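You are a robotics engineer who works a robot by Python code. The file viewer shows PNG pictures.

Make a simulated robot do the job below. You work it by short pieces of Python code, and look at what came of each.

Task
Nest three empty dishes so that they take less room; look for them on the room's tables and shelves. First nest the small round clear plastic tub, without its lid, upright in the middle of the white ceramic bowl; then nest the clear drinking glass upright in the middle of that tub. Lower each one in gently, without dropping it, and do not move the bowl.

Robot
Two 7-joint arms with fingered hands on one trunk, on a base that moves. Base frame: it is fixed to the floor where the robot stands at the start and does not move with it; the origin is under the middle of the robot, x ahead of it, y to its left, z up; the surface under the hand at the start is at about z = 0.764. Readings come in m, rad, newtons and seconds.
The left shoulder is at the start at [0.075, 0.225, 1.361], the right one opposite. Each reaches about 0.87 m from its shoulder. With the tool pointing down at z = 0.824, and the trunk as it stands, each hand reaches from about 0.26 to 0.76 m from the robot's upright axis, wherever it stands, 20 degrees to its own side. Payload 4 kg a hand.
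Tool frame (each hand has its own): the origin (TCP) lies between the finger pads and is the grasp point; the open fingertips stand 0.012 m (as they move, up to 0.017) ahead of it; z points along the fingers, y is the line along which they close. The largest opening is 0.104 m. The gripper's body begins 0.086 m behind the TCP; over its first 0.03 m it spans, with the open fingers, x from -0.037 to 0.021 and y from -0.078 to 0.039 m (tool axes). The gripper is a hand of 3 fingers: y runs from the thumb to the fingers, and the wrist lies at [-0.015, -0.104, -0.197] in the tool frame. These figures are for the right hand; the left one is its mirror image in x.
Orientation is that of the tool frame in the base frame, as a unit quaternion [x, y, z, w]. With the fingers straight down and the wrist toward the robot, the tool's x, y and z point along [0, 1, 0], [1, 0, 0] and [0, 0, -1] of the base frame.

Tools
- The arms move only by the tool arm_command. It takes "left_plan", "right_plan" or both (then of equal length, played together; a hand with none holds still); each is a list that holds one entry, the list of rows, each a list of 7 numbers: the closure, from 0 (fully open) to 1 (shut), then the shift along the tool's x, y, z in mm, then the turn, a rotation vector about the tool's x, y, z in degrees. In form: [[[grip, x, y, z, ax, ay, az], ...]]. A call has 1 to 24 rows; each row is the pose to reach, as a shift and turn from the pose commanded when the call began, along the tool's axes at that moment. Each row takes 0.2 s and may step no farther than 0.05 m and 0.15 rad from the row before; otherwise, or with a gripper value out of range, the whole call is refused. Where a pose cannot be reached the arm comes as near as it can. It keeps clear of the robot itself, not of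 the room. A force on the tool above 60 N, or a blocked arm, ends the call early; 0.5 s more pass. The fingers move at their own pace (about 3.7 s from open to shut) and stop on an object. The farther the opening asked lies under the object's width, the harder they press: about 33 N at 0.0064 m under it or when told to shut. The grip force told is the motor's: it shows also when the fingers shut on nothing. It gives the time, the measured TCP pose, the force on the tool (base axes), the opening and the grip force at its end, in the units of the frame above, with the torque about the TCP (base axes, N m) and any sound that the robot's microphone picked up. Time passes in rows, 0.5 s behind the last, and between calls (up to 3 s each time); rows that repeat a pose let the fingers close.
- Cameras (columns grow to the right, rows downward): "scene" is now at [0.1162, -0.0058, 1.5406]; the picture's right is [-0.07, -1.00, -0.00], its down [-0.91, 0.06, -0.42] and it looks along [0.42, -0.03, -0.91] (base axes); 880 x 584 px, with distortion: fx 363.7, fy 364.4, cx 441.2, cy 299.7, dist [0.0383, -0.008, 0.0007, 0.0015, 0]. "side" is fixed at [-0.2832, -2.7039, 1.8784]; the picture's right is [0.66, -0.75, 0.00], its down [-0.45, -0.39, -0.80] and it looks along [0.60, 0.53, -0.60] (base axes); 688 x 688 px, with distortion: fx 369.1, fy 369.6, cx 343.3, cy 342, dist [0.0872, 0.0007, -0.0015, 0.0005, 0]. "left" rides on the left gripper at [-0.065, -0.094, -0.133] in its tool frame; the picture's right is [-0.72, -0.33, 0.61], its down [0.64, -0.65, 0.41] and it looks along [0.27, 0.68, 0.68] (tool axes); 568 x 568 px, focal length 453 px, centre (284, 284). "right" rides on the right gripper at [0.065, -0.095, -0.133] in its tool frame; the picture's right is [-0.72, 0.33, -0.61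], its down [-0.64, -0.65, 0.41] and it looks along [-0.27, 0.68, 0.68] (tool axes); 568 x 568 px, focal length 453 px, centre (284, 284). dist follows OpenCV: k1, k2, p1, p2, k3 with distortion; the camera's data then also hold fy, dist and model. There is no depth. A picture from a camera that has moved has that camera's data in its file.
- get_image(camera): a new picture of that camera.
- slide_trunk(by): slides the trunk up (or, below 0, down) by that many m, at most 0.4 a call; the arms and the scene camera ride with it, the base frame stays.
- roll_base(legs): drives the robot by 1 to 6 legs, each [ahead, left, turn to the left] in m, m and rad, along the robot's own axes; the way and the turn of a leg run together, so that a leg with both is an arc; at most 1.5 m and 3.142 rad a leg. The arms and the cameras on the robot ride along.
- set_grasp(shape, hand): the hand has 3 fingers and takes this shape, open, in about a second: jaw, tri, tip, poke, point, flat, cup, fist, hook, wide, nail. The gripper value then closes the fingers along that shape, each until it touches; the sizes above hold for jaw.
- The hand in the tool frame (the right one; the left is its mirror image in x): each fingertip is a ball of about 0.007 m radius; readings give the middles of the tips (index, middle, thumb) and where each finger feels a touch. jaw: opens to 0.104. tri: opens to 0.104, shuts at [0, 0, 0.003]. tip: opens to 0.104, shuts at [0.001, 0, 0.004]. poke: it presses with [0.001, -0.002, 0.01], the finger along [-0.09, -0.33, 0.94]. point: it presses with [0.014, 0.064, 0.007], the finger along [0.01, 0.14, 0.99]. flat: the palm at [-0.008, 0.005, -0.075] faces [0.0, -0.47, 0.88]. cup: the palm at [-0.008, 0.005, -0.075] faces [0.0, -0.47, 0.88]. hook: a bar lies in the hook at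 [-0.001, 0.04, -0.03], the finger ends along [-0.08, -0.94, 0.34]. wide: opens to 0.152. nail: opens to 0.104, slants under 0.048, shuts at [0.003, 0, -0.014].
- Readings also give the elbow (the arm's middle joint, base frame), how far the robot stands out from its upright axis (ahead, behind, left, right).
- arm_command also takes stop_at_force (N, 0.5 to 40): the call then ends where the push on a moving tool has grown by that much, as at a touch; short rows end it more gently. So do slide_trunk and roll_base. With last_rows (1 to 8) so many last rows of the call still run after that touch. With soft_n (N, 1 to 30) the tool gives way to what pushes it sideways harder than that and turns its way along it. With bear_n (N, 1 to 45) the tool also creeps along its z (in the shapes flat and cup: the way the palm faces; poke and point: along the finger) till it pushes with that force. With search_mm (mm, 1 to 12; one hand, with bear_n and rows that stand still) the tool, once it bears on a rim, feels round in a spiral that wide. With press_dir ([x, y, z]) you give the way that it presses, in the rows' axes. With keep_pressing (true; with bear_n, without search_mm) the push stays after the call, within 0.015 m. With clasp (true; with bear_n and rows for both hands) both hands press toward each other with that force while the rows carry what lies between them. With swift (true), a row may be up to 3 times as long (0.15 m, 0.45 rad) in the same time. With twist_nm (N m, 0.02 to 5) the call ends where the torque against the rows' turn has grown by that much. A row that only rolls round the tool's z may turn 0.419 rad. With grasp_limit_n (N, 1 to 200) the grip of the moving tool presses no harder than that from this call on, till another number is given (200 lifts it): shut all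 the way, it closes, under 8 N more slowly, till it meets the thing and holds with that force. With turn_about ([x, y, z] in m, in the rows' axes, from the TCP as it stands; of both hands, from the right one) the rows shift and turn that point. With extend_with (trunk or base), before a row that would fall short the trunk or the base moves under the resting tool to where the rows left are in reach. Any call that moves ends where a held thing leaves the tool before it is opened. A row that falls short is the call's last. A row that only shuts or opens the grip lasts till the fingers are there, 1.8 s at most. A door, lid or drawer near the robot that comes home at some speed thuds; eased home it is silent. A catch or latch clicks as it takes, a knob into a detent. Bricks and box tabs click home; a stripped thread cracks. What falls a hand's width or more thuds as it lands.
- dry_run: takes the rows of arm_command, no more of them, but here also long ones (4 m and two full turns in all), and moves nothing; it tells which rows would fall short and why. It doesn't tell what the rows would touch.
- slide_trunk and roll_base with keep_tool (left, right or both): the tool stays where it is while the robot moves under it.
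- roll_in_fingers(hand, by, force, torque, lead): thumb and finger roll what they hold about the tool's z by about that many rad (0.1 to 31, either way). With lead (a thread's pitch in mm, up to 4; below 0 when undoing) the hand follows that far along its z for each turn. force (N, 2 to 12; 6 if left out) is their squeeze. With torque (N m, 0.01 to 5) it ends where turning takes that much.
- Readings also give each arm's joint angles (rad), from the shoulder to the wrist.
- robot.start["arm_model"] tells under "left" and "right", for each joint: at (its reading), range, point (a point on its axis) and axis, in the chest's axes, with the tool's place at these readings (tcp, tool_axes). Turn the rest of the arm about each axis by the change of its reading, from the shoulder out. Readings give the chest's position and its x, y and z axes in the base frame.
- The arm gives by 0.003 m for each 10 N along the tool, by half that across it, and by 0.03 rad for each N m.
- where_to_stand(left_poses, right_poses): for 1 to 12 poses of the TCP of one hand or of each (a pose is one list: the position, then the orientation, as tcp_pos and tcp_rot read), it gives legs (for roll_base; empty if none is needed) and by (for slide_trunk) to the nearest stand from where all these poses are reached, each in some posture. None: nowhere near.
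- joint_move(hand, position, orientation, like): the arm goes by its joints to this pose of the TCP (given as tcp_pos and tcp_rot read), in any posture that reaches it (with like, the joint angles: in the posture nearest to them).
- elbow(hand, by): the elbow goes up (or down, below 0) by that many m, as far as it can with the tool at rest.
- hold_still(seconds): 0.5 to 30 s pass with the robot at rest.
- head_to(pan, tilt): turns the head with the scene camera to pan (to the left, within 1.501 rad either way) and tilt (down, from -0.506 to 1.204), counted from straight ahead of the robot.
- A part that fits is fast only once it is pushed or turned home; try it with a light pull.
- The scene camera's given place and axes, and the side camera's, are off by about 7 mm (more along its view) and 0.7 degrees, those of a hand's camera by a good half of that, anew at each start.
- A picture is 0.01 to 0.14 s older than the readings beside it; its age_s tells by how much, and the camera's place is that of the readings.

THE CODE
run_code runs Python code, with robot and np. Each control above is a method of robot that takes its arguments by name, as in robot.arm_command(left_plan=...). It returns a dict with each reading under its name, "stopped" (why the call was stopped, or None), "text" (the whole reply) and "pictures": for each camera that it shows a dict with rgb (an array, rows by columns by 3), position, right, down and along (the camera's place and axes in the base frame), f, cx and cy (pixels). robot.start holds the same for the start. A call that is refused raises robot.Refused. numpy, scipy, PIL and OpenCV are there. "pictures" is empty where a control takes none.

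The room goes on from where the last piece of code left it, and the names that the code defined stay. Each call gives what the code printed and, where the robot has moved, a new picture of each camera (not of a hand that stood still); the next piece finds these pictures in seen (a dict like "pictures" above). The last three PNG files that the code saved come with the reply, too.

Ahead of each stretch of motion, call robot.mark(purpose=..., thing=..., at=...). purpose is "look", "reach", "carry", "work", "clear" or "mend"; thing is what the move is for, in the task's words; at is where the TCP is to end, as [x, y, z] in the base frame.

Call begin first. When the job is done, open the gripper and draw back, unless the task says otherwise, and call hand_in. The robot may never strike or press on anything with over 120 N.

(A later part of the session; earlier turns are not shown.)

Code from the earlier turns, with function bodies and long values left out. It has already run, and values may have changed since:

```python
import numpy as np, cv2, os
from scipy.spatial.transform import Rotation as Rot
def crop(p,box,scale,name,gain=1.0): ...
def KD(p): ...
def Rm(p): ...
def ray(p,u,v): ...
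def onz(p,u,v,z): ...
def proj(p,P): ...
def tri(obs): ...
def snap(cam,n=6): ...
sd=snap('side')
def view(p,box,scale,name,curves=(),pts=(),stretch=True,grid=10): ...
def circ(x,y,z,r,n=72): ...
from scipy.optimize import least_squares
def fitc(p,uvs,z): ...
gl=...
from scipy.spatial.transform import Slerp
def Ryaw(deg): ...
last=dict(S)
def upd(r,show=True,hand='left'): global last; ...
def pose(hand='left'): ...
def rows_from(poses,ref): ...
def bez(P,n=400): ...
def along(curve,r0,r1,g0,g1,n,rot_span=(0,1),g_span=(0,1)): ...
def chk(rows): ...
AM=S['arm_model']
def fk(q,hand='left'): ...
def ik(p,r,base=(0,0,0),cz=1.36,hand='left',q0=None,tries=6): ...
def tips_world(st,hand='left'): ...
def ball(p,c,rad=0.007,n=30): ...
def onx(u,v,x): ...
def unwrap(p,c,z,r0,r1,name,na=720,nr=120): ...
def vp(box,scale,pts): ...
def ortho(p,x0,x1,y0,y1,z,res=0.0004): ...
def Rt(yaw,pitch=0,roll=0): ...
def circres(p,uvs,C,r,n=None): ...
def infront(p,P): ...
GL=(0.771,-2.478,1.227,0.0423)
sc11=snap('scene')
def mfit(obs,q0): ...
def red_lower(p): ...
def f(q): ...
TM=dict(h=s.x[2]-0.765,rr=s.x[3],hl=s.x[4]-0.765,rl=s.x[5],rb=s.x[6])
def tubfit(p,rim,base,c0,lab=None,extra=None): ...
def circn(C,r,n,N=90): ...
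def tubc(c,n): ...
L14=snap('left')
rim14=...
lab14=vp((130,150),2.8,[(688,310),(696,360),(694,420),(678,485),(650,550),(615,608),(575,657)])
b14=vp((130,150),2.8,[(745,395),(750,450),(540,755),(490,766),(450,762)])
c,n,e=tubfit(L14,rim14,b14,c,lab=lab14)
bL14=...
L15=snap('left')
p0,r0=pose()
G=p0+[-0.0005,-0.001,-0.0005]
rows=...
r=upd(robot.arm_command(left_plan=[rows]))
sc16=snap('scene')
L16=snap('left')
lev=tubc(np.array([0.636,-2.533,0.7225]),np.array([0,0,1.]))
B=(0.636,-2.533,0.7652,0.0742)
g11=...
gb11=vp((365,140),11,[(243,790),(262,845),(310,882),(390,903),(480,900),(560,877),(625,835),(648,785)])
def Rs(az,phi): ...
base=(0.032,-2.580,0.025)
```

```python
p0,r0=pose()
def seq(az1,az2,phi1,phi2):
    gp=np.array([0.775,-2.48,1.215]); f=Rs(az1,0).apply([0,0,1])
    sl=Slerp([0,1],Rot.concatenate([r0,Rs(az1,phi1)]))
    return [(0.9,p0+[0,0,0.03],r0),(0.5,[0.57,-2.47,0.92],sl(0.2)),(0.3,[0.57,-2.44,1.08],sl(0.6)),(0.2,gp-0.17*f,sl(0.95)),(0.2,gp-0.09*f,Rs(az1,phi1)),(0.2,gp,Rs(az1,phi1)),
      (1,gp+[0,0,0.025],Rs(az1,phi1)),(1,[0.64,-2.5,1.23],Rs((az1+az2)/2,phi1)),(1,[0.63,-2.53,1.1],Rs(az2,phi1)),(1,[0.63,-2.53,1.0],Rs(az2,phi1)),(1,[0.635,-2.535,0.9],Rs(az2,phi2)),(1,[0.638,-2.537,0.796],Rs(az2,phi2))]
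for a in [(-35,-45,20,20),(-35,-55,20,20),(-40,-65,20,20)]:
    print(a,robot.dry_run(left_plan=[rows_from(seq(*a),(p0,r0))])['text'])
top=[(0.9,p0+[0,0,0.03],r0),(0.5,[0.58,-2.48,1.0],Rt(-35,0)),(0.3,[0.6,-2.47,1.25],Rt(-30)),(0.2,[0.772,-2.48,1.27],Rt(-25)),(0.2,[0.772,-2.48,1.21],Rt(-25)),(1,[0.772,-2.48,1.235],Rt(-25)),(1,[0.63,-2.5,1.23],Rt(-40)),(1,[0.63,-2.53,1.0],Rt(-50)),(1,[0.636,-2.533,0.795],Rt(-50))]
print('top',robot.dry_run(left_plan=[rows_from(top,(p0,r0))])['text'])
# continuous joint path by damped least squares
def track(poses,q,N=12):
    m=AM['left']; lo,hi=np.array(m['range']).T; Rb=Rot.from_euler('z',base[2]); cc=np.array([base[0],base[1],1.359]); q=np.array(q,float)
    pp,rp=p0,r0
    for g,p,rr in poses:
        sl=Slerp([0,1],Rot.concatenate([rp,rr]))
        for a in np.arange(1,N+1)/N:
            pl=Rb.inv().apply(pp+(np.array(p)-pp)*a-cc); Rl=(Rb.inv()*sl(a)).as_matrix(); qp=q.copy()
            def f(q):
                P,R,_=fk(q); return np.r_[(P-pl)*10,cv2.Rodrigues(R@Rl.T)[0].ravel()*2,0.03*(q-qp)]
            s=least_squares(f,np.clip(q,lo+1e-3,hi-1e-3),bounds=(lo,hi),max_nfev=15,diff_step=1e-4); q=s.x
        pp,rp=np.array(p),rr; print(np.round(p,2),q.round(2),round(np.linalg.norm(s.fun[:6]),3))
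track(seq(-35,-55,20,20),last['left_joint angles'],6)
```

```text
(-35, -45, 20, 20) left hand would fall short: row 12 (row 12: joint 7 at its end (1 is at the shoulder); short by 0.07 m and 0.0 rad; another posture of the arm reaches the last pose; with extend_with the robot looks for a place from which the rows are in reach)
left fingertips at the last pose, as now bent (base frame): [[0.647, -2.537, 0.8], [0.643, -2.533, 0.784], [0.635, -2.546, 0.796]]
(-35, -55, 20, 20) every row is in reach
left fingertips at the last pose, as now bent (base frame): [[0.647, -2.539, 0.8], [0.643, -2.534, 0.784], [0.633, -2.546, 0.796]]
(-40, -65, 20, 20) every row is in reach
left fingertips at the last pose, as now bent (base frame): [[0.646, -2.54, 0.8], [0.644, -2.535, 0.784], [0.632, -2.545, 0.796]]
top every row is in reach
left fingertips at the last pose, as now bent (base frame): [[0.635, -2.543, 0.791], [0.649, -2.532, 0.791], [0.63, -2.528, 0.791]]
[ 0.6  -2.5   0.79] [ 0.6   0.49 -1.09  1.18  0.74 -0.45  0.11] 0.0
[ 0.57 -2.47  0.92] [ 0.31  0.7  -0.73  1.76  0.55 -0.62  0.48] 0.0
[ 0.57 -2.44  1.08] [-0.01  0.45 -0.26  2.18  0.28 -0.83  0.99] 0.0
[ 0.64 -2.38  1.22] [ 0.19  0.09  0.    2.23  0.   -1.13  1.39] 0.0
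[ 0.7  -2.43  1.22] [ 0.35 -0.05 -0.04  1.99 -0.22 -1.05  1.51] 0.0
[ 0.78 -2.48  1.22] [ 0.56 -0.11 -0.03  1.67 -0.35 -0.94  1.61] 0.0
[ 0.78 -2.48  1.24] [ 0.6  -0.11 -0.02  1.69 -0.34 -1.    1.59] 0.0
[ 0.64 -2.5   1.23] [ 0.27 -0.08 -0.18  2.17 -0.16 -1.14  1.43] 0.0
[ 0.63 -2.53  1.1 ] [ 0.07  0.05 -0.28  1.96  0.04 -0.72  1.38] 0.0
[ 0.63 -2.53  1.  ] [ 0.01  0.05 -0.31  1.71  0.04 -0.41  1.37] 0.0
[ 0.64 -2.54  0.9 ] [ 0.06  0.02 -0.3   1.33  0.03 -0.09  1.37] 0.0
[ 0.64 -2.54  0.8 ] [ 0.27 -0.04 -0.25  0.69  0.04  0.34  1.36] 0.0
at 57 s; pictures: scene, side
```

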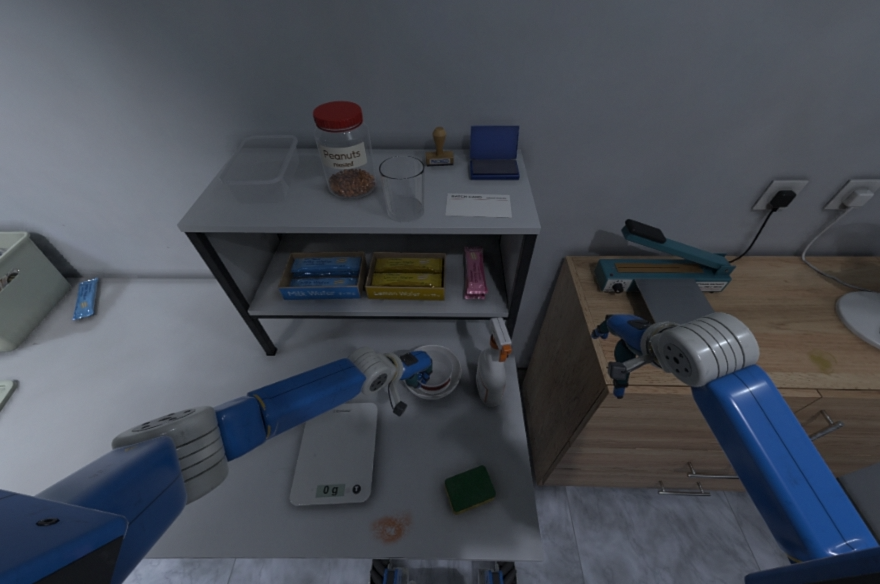

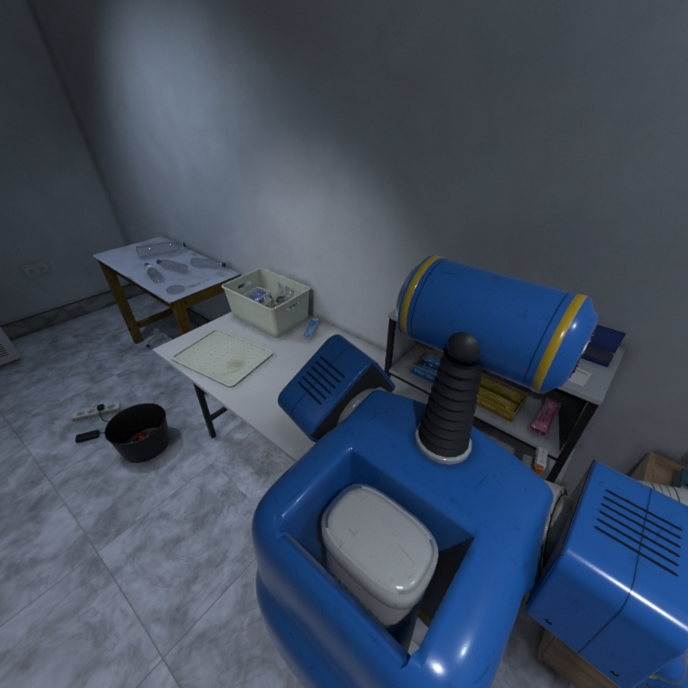

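```python
p0,r0=pose()
inw=r0.apply([0,0.0015,0]); inw[2]=0
G=p0+inw+[-0.004,0.004,0.04]
robot.mark(purpose='clear',thing='small round clear plastic tub',at=G.tolist())
ps=[(0.92,p0,r0),(0.91,p0+inw+[0,0,0.003],r0),(0.90,p0+inw+[0,0,0.009],r0),(0.88,p0+inw+[0,0,0.018],r0),(0.84,p0+inw+[-0.001,0.001,0.029],r0),(0.80,G,r0)]
r=upd(robot.arm_command(left_plan=[rows_from(ps,(p0,r0))])); print(r['stopped'])
st17=dict(last); sc17=snap('scene'); L17=snap('left')
view(sc17,(360,320,480,420),8,'a.png',curves=lev+[circ(*B)],grid=10)
view(L17,(170,190,520,540),2.8,'b.png',curves=lev+[circ(*B)],grid=20)
```

```text
time_s: 60.3
left_tcp_pos: [0.5973, -2.5022, 0.8023]
left_tcp_rot: [0.907, 0.419, 0.021, 0.029]
left_contact_force: [-0.3, 0.1, -0.4]
left_torque: [-0.01, -0.02, 0.0]
left_width: 0.0305
left_gripper_force: 0.1
left_shape: wide
left_fingertips: [[-0.0054, 0.0215, 0.0041], [0.0109, 0.0216, 0.004], [-0.001, -0.0235, 0.0037]]
left_joint angles: [0.585, 0.518, -1.068, 1.246, 0.721, -0.478, 0.134]
left_elbow: [0.2887, -2.2305, 1.1324]
left joints allow a turn about the tool's z of: [0.175, -1.571]
trunk travel left (down, up): [-0.775, 0.165]
robot x, y, heading: [0.0267, -2.578, 0.028]
stands out: [0.626, 0.348, 0.419, 0.488]
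chest position: [0.0317, -2.5802, 1.3586]
chest axes: [[0.9997, 0.0247, -0.002], [-0.0247, 0.9997, 0.0005], [0.002, -0.0005, 1.0]]
head pan, tilt: [0.017, 0.852]
None
at 60 s; pictures: scene, left, side, a.png, b.png
```

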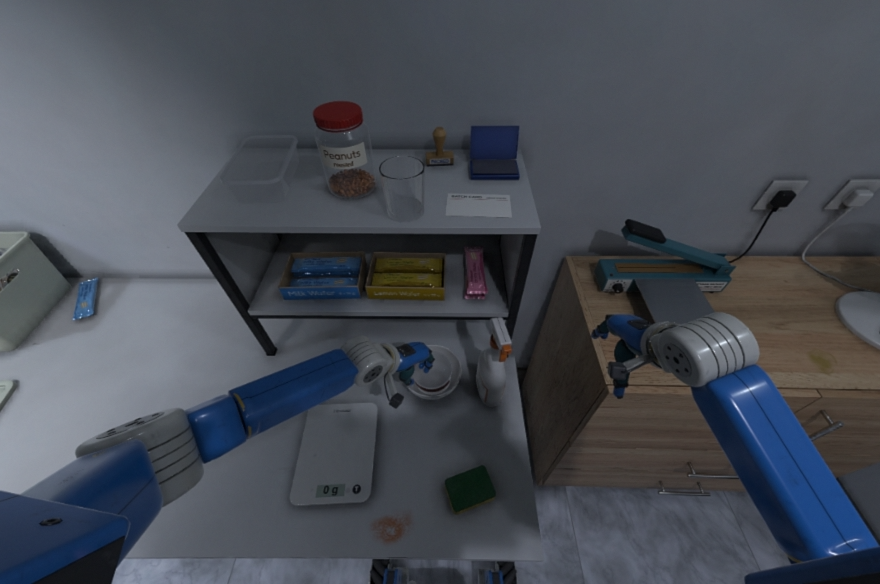

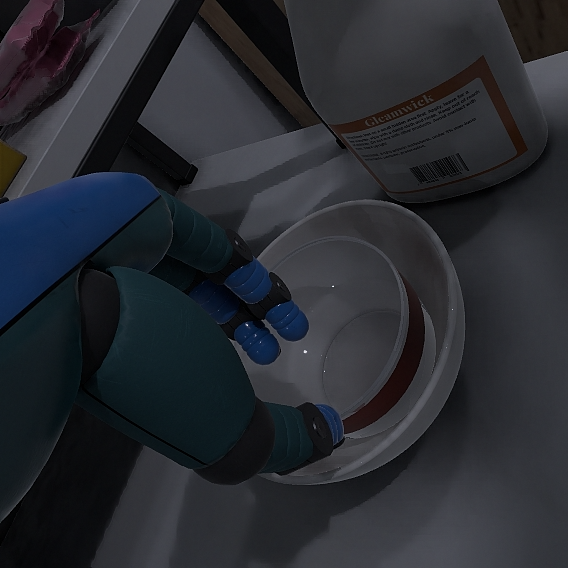

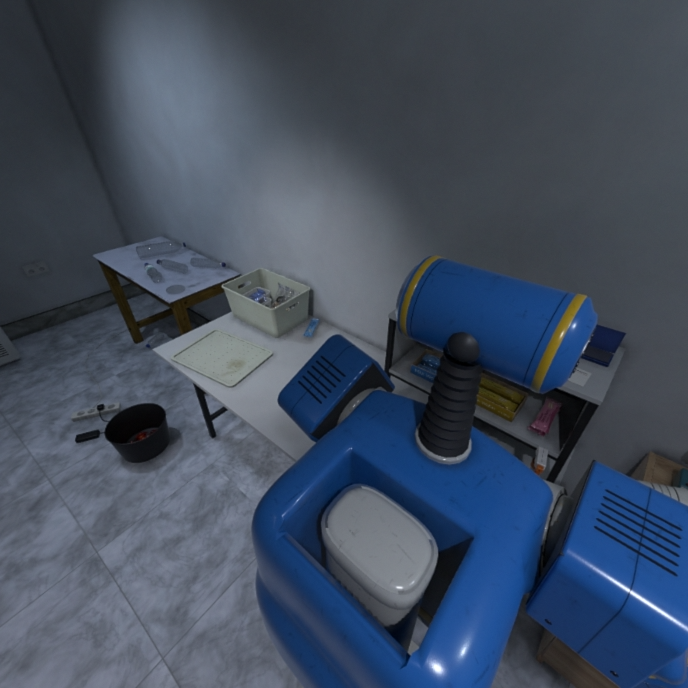

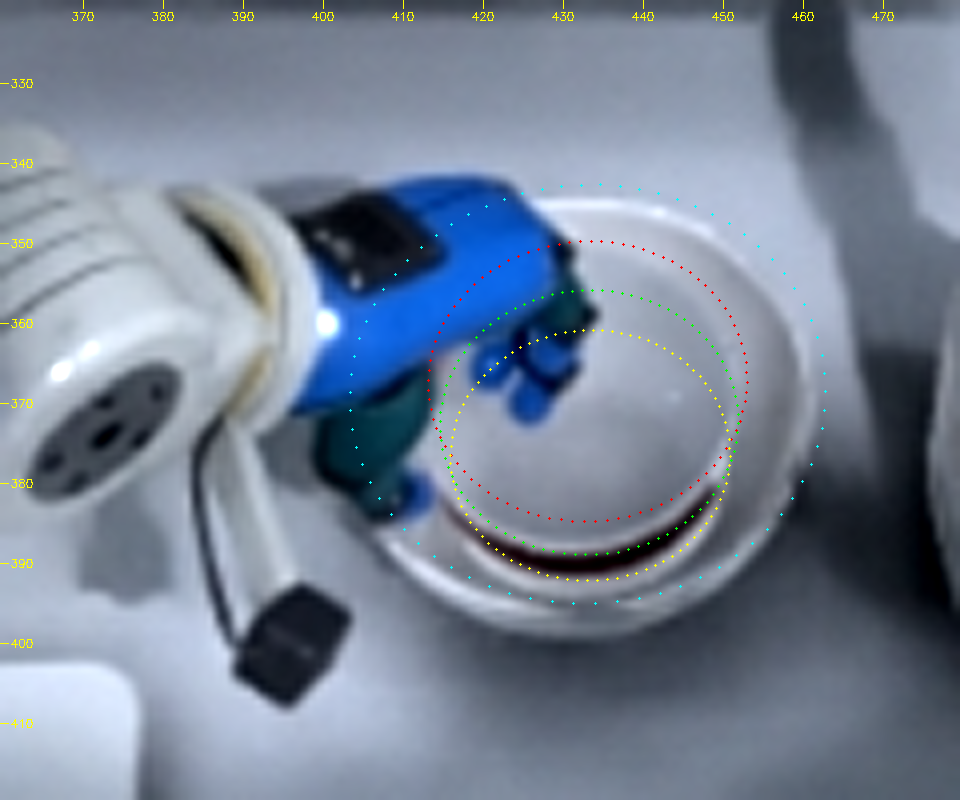

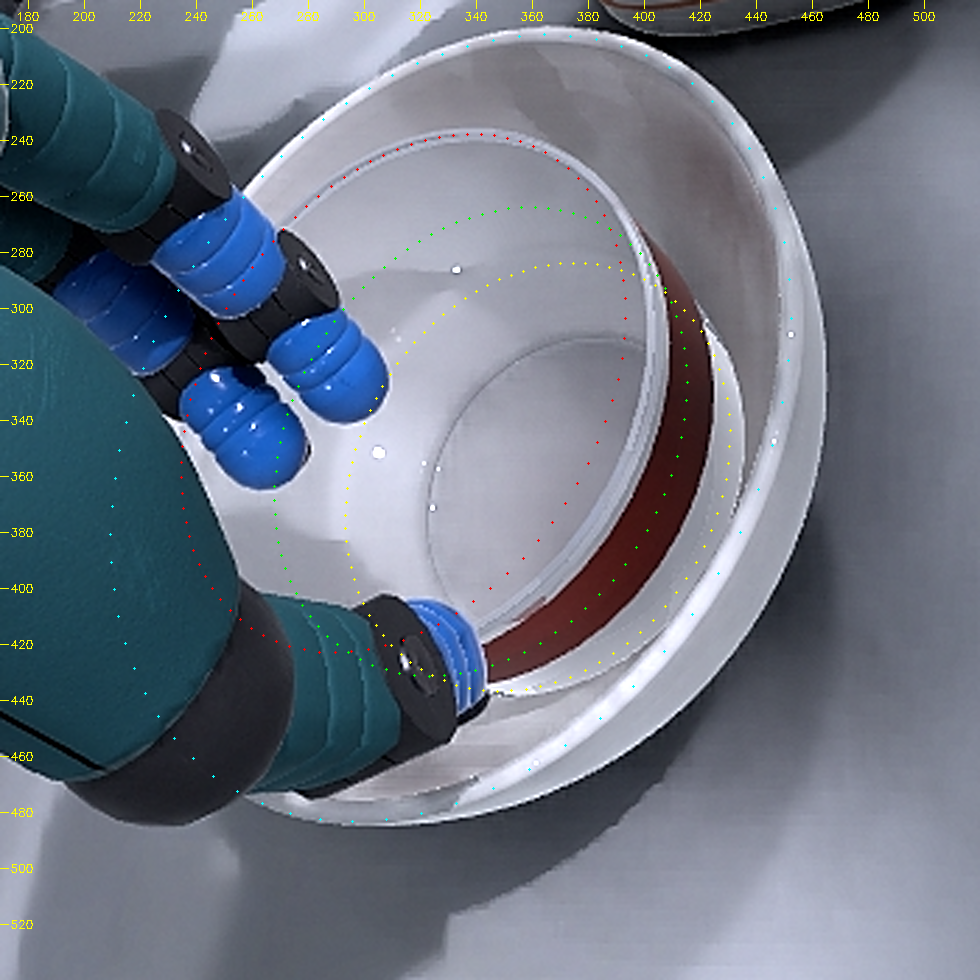

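```python
rim17=vp((170,190),2.8,[(285,227),(330,188),(385,155),(440,137),(495,134),(550,149),(600,187),(635,240),(652,310),(648,385),(625,460),(588,528),(540,583),(490,622)])
lab17=vp((170,190),2.8,[(708,350),(713,400),(706,460),(684,525),(648,580),(600,628),(545,665),(500,681)])
b17=vp((170,190),2.8,[(740,395),(745,450),(737,505),(625,662),(570,686),(520,694)])
bL17=vp((170,190),2.8,[(255,185),(320,122),(390,75),(460,45),(540,32),(620,44),(690,82),(745,145),(780,230),(791,335),(775,440),(730,560),(670,655),(595,730),(510,782),(420,808),(340,810)])
c,n,e=tubfit(L17,rim17,b17,np.array([0.636,-2.533,0.7225]),lab=lab17); print(c,np.degrees(n[:2]),e,'rim centre',c+n*TM['h'])
for z in (0.764,0.767): print(z,fitc(L17,bL17,z))
fl17=vp((170,190),2.8,[(440,590),(427,520),(440,450),(480,390),(535,352),(590,337),(635,341)])
for z in (0.705,0.71): print('floor',z,fitc(L17,fl17,z))
print('rim only',[fitc(L17,rim17,z) for z in (0.762,0.766,0.77)])
view(L17,(170,190,520,540),2.8,'b.png',curves=tubc(c,n),grid=20)
view(sc17,(360,320,480,420),8,'a.png',curves=tubc(c,n)+[circ(*B)],grid=10)
```

```text
[ 0.6329 -2.5332  0.7233] [-2.2684  1.3718] 0.8477231372705353 rim centre [ 0.631  -2.532   0.7698]
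0.764 (array([ 0.6368, -2.5337,  0.0746]), 0.00056)
0.767 (array([ 0.6338, -2.5328,  0.0733]), 0.00055)
floor 0.705 (array([ 0.6364, -2.5333,  0.0354]), 0.00027)
floor 0.71 (array([ 0.6328, -2.5322,  0.0347]), 0.00026)
rim only [(array([ 0.6407, -2.5329,  0.0545]), 0.00057), (array([ 0.6367, -2.5318,  0.0532]), 0.00056), (array([ 0.6327, -2.5307,  0.0519]), 0.00055)]
at 60 s; pictures: b.png, a.png
```

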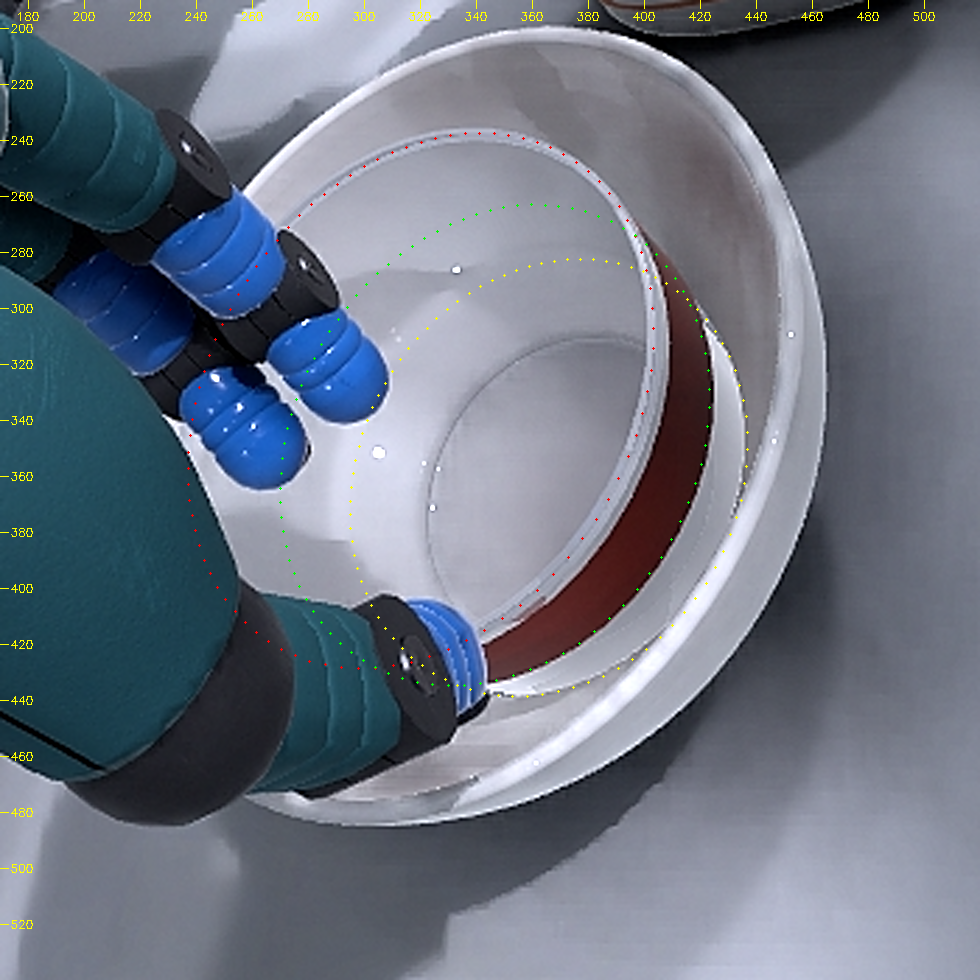

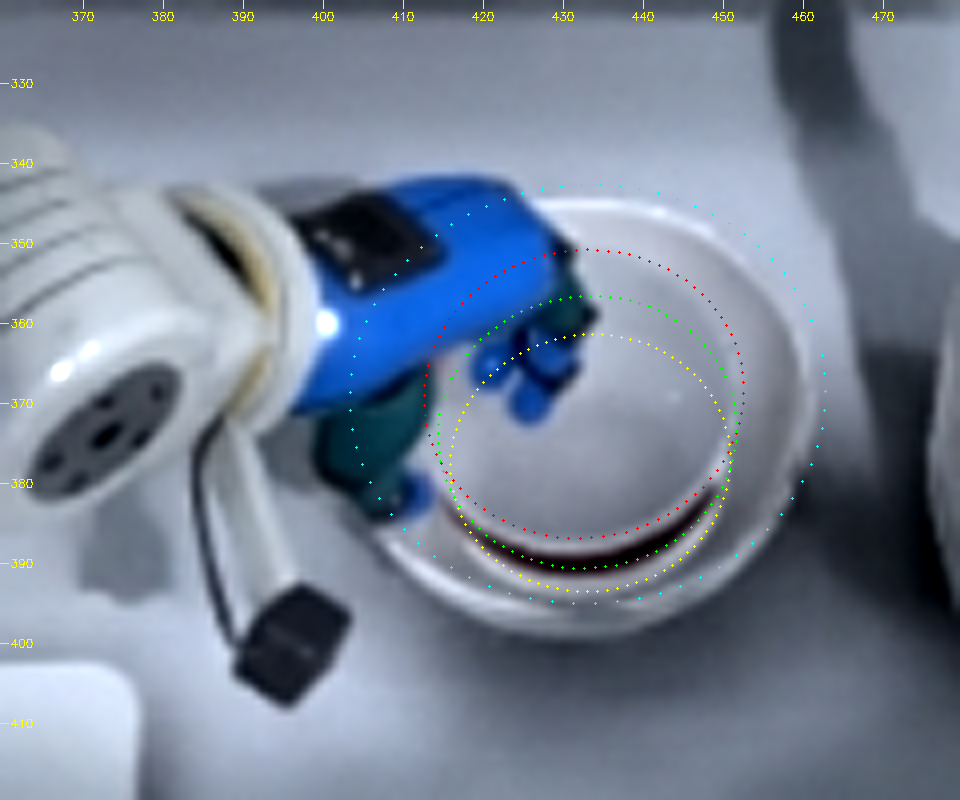

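```python
tubC=np.array([0.636,-2.5335,0.720])
print('jar',fitc(sc11,[(328,183),(332,192),(341,197),(352,198.5),(365,196),(374,188)],1.135))
gc=np.array([0.770,-2.479]); AZ,PH=-33,17
fw=Rs(AZ,0).apply([0,0,1])
GP=np.r_[gc,1.212]+0.006*fw
PRE=GP-0.08*fw
robot.mark(purpose='reach',thing='clear drinking glass',at=GP.tolist())
p0,r0=pose()
cv=bez([p0,[0.57,-2.48,0.93],[0.54,-2.43,1.10],[0.57,-2.40,1.22],PRE-0.07*fw+[0,0,0.01],PRE])
ps=along(cv,r0,Rs(AZ,PH),0.8,0.27,22,rot_span=(0.03,0.92),g_span=(0,0.85))
rows=rows_from(ps,(p0,r0)); chk(rows)
HP=np.array([[x,y,z] for x in (-0.024,0.028) for y in (-0.075,0.078) for z in (-0.06,0.012)])
def shelf_clear(ps,extra=None):
    m=9
    for g,p,rr in ps:
        W=np.array(p)+rr.apply(HP)
        if extra is not None: W=np.vstack([W,extra(np.array(p),rr)])
        dx=np.maximum(0.712-W[:,0],0); dz=np.maximum(np.maximum(W[:,2]-1.14,0.85-W[:,2]),0); m=min(m,np.hypot(dx,dz).min())
    return m
cl=shelf_clear(ps); print('shelf clearance',cl)
d=robot.dry_run(left_plan=[rows])['text']; print(d)
A=np.vstack([np.zeros(7),rows]); mx=max((Rot.from_rotvec(A[i,4:],degrees=True).inv()*Rot.from_rotvec(A[i+1,4:],degrees=True)).magnitude() for i in range(len(rows))); print(mx)
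if 'every row' in d and cl>0.03 and mx<0.149:
    r=upd(robot.arm_command(left_plan=[rows])); print(r['stopped'])
    st18=dict(last); sc18=snap('scene'); L18=snap('left')
    gcv=[circ(*gc,1.229,0.040),circ(*gc,1.136,0.0365)]
    view(L18,(168,168,568,568),2.5,'b.png',curves=gcv,grid=20)
    view(sc18,(280,120,480,270),5,'a.png',curves=gcv+[ball(sc18,t,n=12) for t in tips_world(st18)],grid=10)
    view(sc18,(385,330,480,410),10,'c.png',grid=10)
```

```text
jar (array([ 0.8575, -2.3548,  0.0516]), 0.00232)
rows 22 max step mm 31.1 deg 7.71
shelf clearance 0.041715006376362274
every row is in reach
left fingertips at the last pose, as now bent (base frame): [[0.724, -2.422, 1.218], [0.72, -2.42, 1.201], [0.697, -2.458, 1.212]]
0.134610125135372
time_s: 65.6
left_tcp_pos: [0.7069, -2.4372, 1.2137]
left_tcp_rot: [0.228, 0.77, -0.171, 0.571]
left_contact_force: [-0.3, 0.0, -0.2]
left_torque: [-0.01, -0.04, 0.0]
left_width: 0.1074
left_gripper_force: 0.0
left_shape: wide
left_fingertips: [[-0.006, 0.0581, 0.0035], [0.0117, 0.0633, 0.0017], [0.0003, -0.0632, 0.0001]]
left_joint angles: [0.394, 0.225, -0.262, 1.967, -0.279, -1.072, 1.934]
left_elbow: [0.2482, -2.2944, 1.0797]
left joints allow a turn about the tool's z of: [5.934, -2.094]
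trunk travel left (down, up): [-0.775, 0.165]
robot x, y, heading: [0.0267, -2.578, 0.028]
stands out: [0.729, 0.348, 0.342, 0.489]
chest position: [0.0318, -2.5805, 1.3583]
chest axes: [[0.9997, 0.0247, -0.002], [-0.0247, 0.9997, 0.0008], [0.002, -0.0007, 1.0]]
head pan, tilt: [0.017, 0.852]
None
at 66 s; pictures: scene, left, side, b.png, a.png, c.png
```

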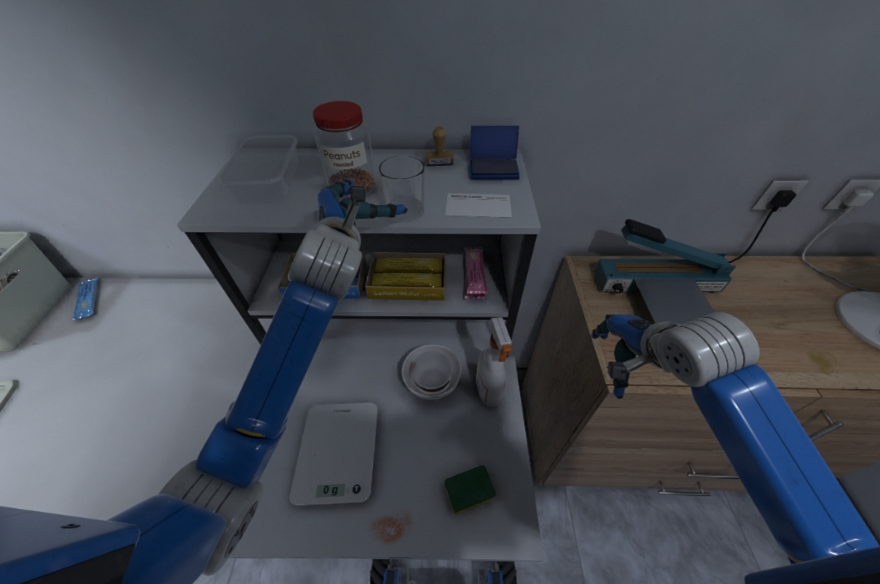

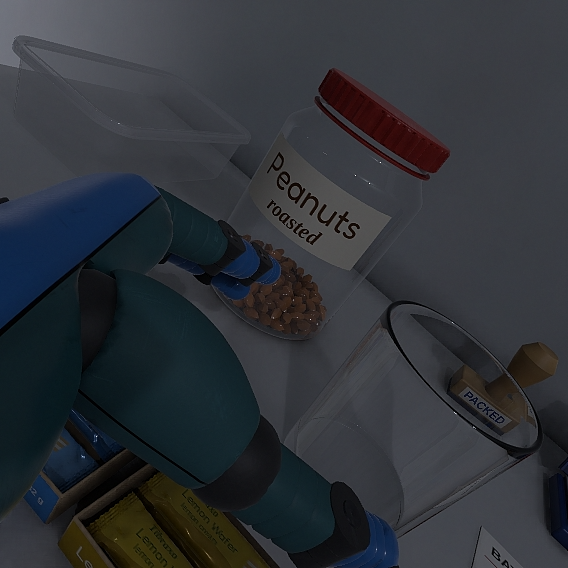

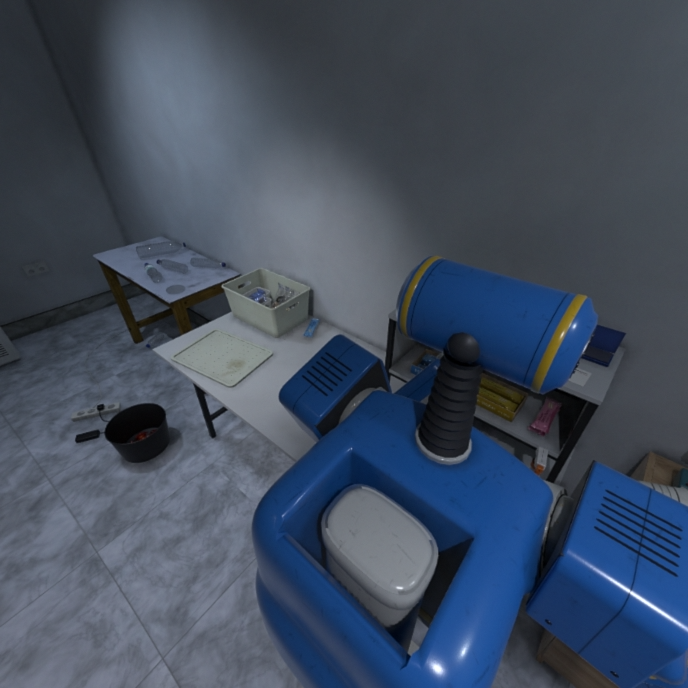

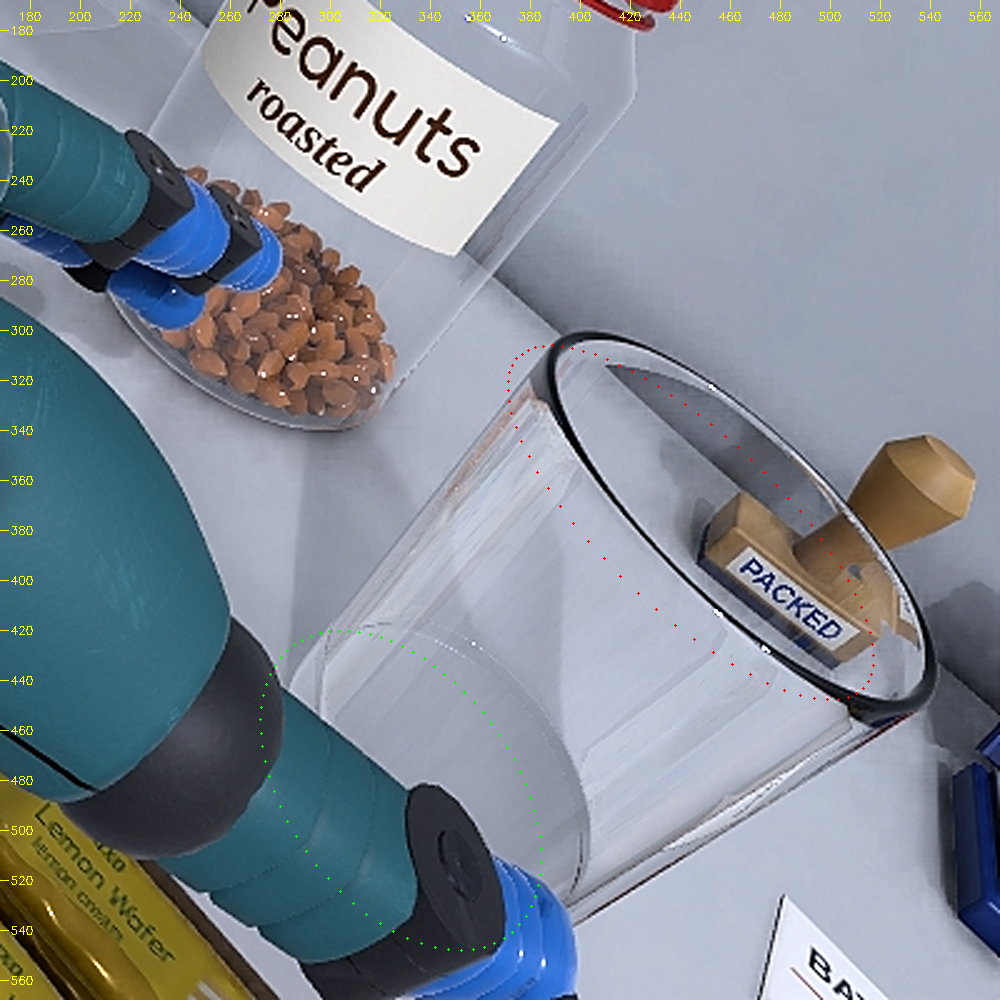

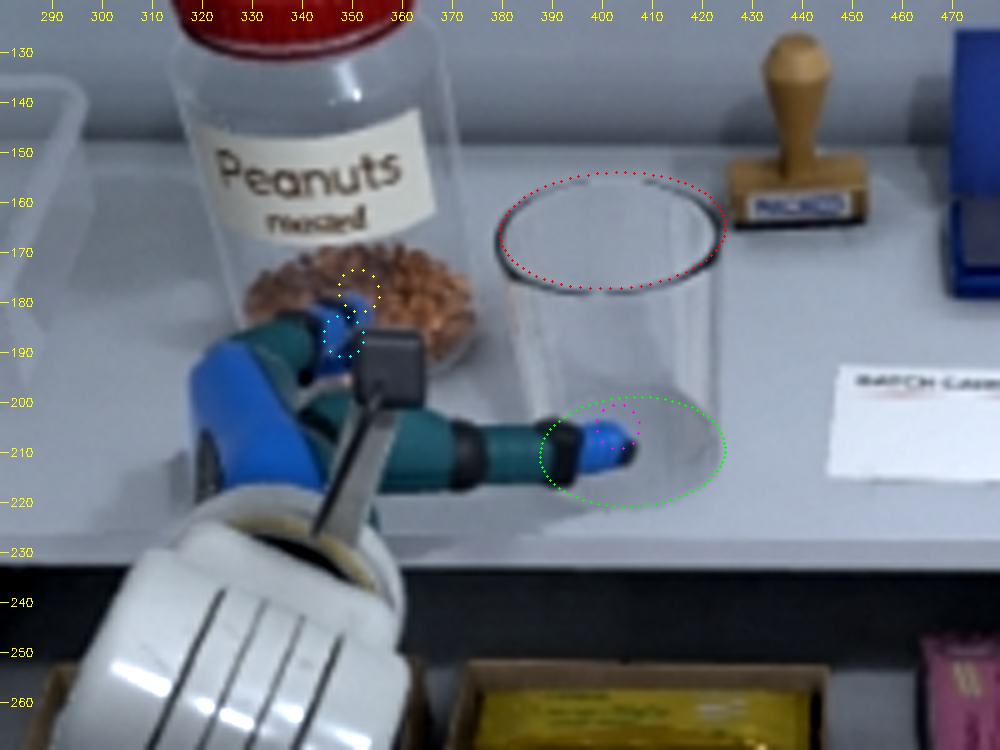

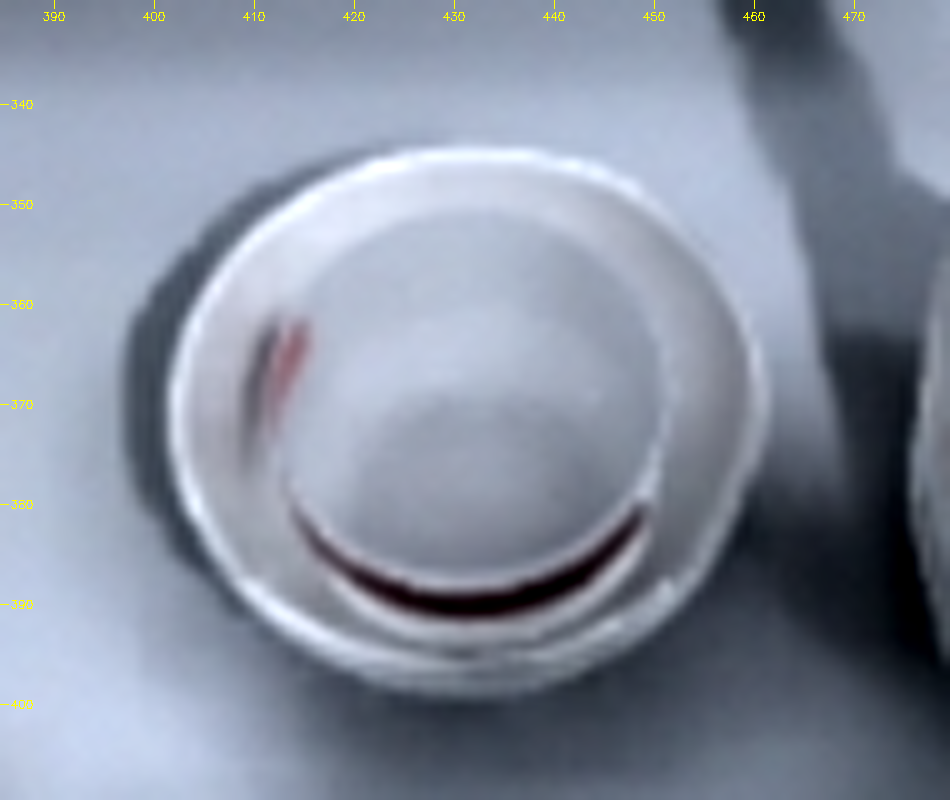

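```python
g18=vp((168,168),2.5,[(551,375),(560,347),(590,335),(640,345),(712,385),(790,448),(860,528),(905,598),(928,660),(922,698),(890,711),(840,697),(765,650),(718,613),(660,556),(600,480),(565,420)])
for z in (1.229,1.233,1.237,1.241): print(z,fitc(L18,g18,z))
gs=[(u+2.5,v-4.3) for u,v in g11]
for z in (1.229,1.233,1.237,1.241): print('scene',z,fitc(sc18,gs,z))
q,e=mfit([(L18,g18),(sc18,gs)],np.array([0.77,-2.484,1.235,0.04])); print(q,e)
fl18=vp((168,168),2.5,[(335,635),(385,623),(440,630),(490,653),(540,705),(575,770),(589,840),(578,892)])
for z in (1.14,1.145,1.15,1.155): print('floor',z,fitc(L18,fl18,z))
gbs=[(u+2.5,v-4.3) for u,v in gb11]
for z in (1.135,1.14,1.145): print('base scene',z,fitc(sc18,gbs,z))
print('card',tri([(L18,*vp((168,168),2.5,[(784,895)])[0]),(sc18,447.5+2.5,192.7-4.3)]))
p0,r0=pose(); print(r0.inv().apply(L18['position']-p0), PRE)
view(L18,(168,168,568,568),2.5,'b.png',curves=[circ(*q),circ(q[0],q[1],q[2]-0.092,0.0365)]+[ball(L18,t) for t in tips_world(st18)]+[circ(0.856,-2.361,1.143,0.0516),circ(0.856,-2.361,1.225,0.0516)],grid=20)
```

```text
1.229 (array([ 0.7878, -2.4865,  0.0442]), 0.00113)
1.233 (array([ 0.7774, -2.4851,  0.0421]), 0.00108)
1.237 (array([ 0.767 , -2.4837,  0.0401]), 0.00102)
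1.241 (array([ 0.7567, -2.4822,  0.038 ]), 0.00097)
scene 1.229 (array([ 0.7797, -2.4805,  0.0405]), 0.00063)
scene 1.233 (array([ 0.7723, -2.4816,  0.04  ]), 0.00062)
scene 1.237 (array([ 0.7649, -2.4827,  0.0395]), 0.00062)
scene 1.241 (array([ 0.7575, -2.4839,  0.039 ]), 0.00061)
[ 0.7611 -2.4833  1.2391  0.039 ] 0.9537348003593795
floor 1.14 (array([ 0.7836, -2.4855,  0.0364]), 0.00109)
floor 1.145 (array([ 0.7773, -2.4847,  0.0354]), 0.00106)
floor 1.15 (array([ 0.7711, -2.4838,  0.0343]), 0.00103)
floor 1.155 (array([ 0.7649, -2.483 ,  0.0333]), 0.001)
base scene 1.135 (array([ 0.7826, -2.4803,  0.0369]), 0.00035)
base scene 1.14 (array([ 0.7754, -2.4814,  0.0364]), 0.00035)
base scene 1.145 (array([ 0.7681, -2.4825,  0.036 ]), 0.00035)
card (array([ 0.8268, -2.5639,  1.1476]), [array([ 2.1, -2.1]), array([-0.1,  0.9])])
[-0.065  -0.093  -0.1318] [ 0.7079 -2.4387  1.212 ]
at 66 s; pictures: b.png
```

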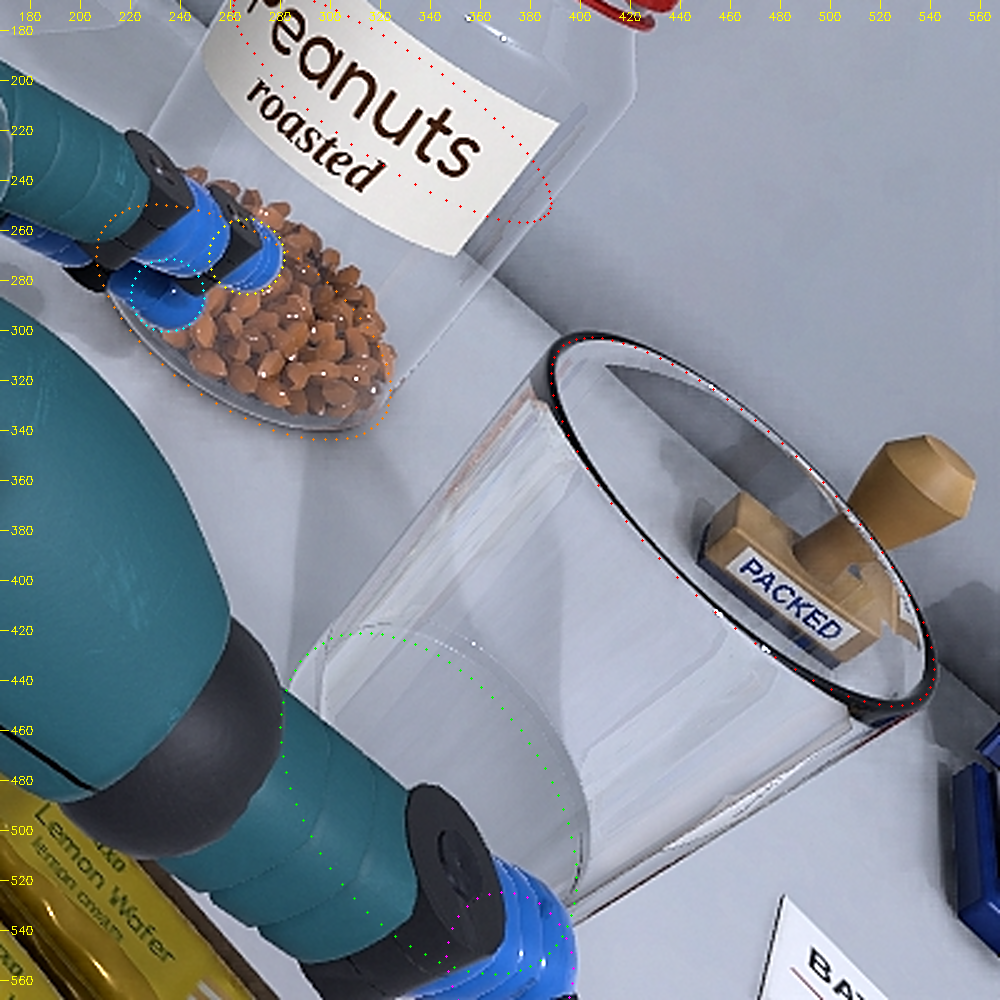

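```python
gc=np.array([0.767,-2.4833])
GP=np.r_[gc,1.2185]+0.006*fw
robot.mark(purpose='reach',thing='clear drinking glass',at=GP.tolist())
p0,r0=pose()
ps=along(bez([p0,GP-0.04*fw,GP]),r0,Rs(AZ,PH),0.27,0.31,6,g_span=(0.6,1))
rows=rows_from(ps,(p0,r0)); chk(rows)
r=upd(robot.arm_command(left_plan=[rows],grasp_limit_n=16)); print(r['stopped'])
st19=dict(last); sc19=snap('scene'); L19=snap('left')
gcv=[circ(*gc,1.237,0.040),circ(*gc,1.145,0.0365)]
view(L19,(100,170,500,570),2.5,'b.png',curves=gcv+[ball(L19,t) for t in tips_world(st19)],grid=20)
view(sc19,(320,120,470,240),6.5,'a.png',curves=gcv+[ball(sc19,t,n=12) for t in tips_world(st19)],grid=10)
```

```text
rows 6 max step mm 17.6 deg 0.06
time_s: 67.3
left_tcp_pos: [0.772, -2.488, 1.2189]
left_tcp_rot: [0.228, 0.77, -0.171, 0.571]
left_contact_force: [0.2, -0.6, -0.4]
left_torque: [-0.01, -0.04, 0.01]
left_width: 0.104
left_gripper_force: 0.1
left_shape: wide
left_fingertips: [[-0.006, 0.0581, 0.0035], [0.0109, 0.0602, 0.0045], [0.0003, -0.0598, 0.0009]]
left_joint angles: [0.62, 0.23, -0.38, 1.684, -0.33, -1.051, 2.122]
left_elbow: [0.3136, -2.3074, 1.1222]
left joints allow a turn about the tool's z of: [1.222, -2.443]
trunk travel left (down, up): [-0.775, 0.165]
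robot x, y, heading: [0.0267, -2.578, 0.028]
stands out: [0.792, 0.348, 0.332, 0.489]
chest position: [0.0323, -2.5799, 1.3582]
chest axes: [[0.9997, 0.0248, -0.0024], [-0.0248, 0.9997, 0.001], [0.0024, -0.0009, 1.0]]
head pan, tilt: [0.017, 0.852]
None
at 67 s; pictures: scene, left, side, b.png, a.png
```

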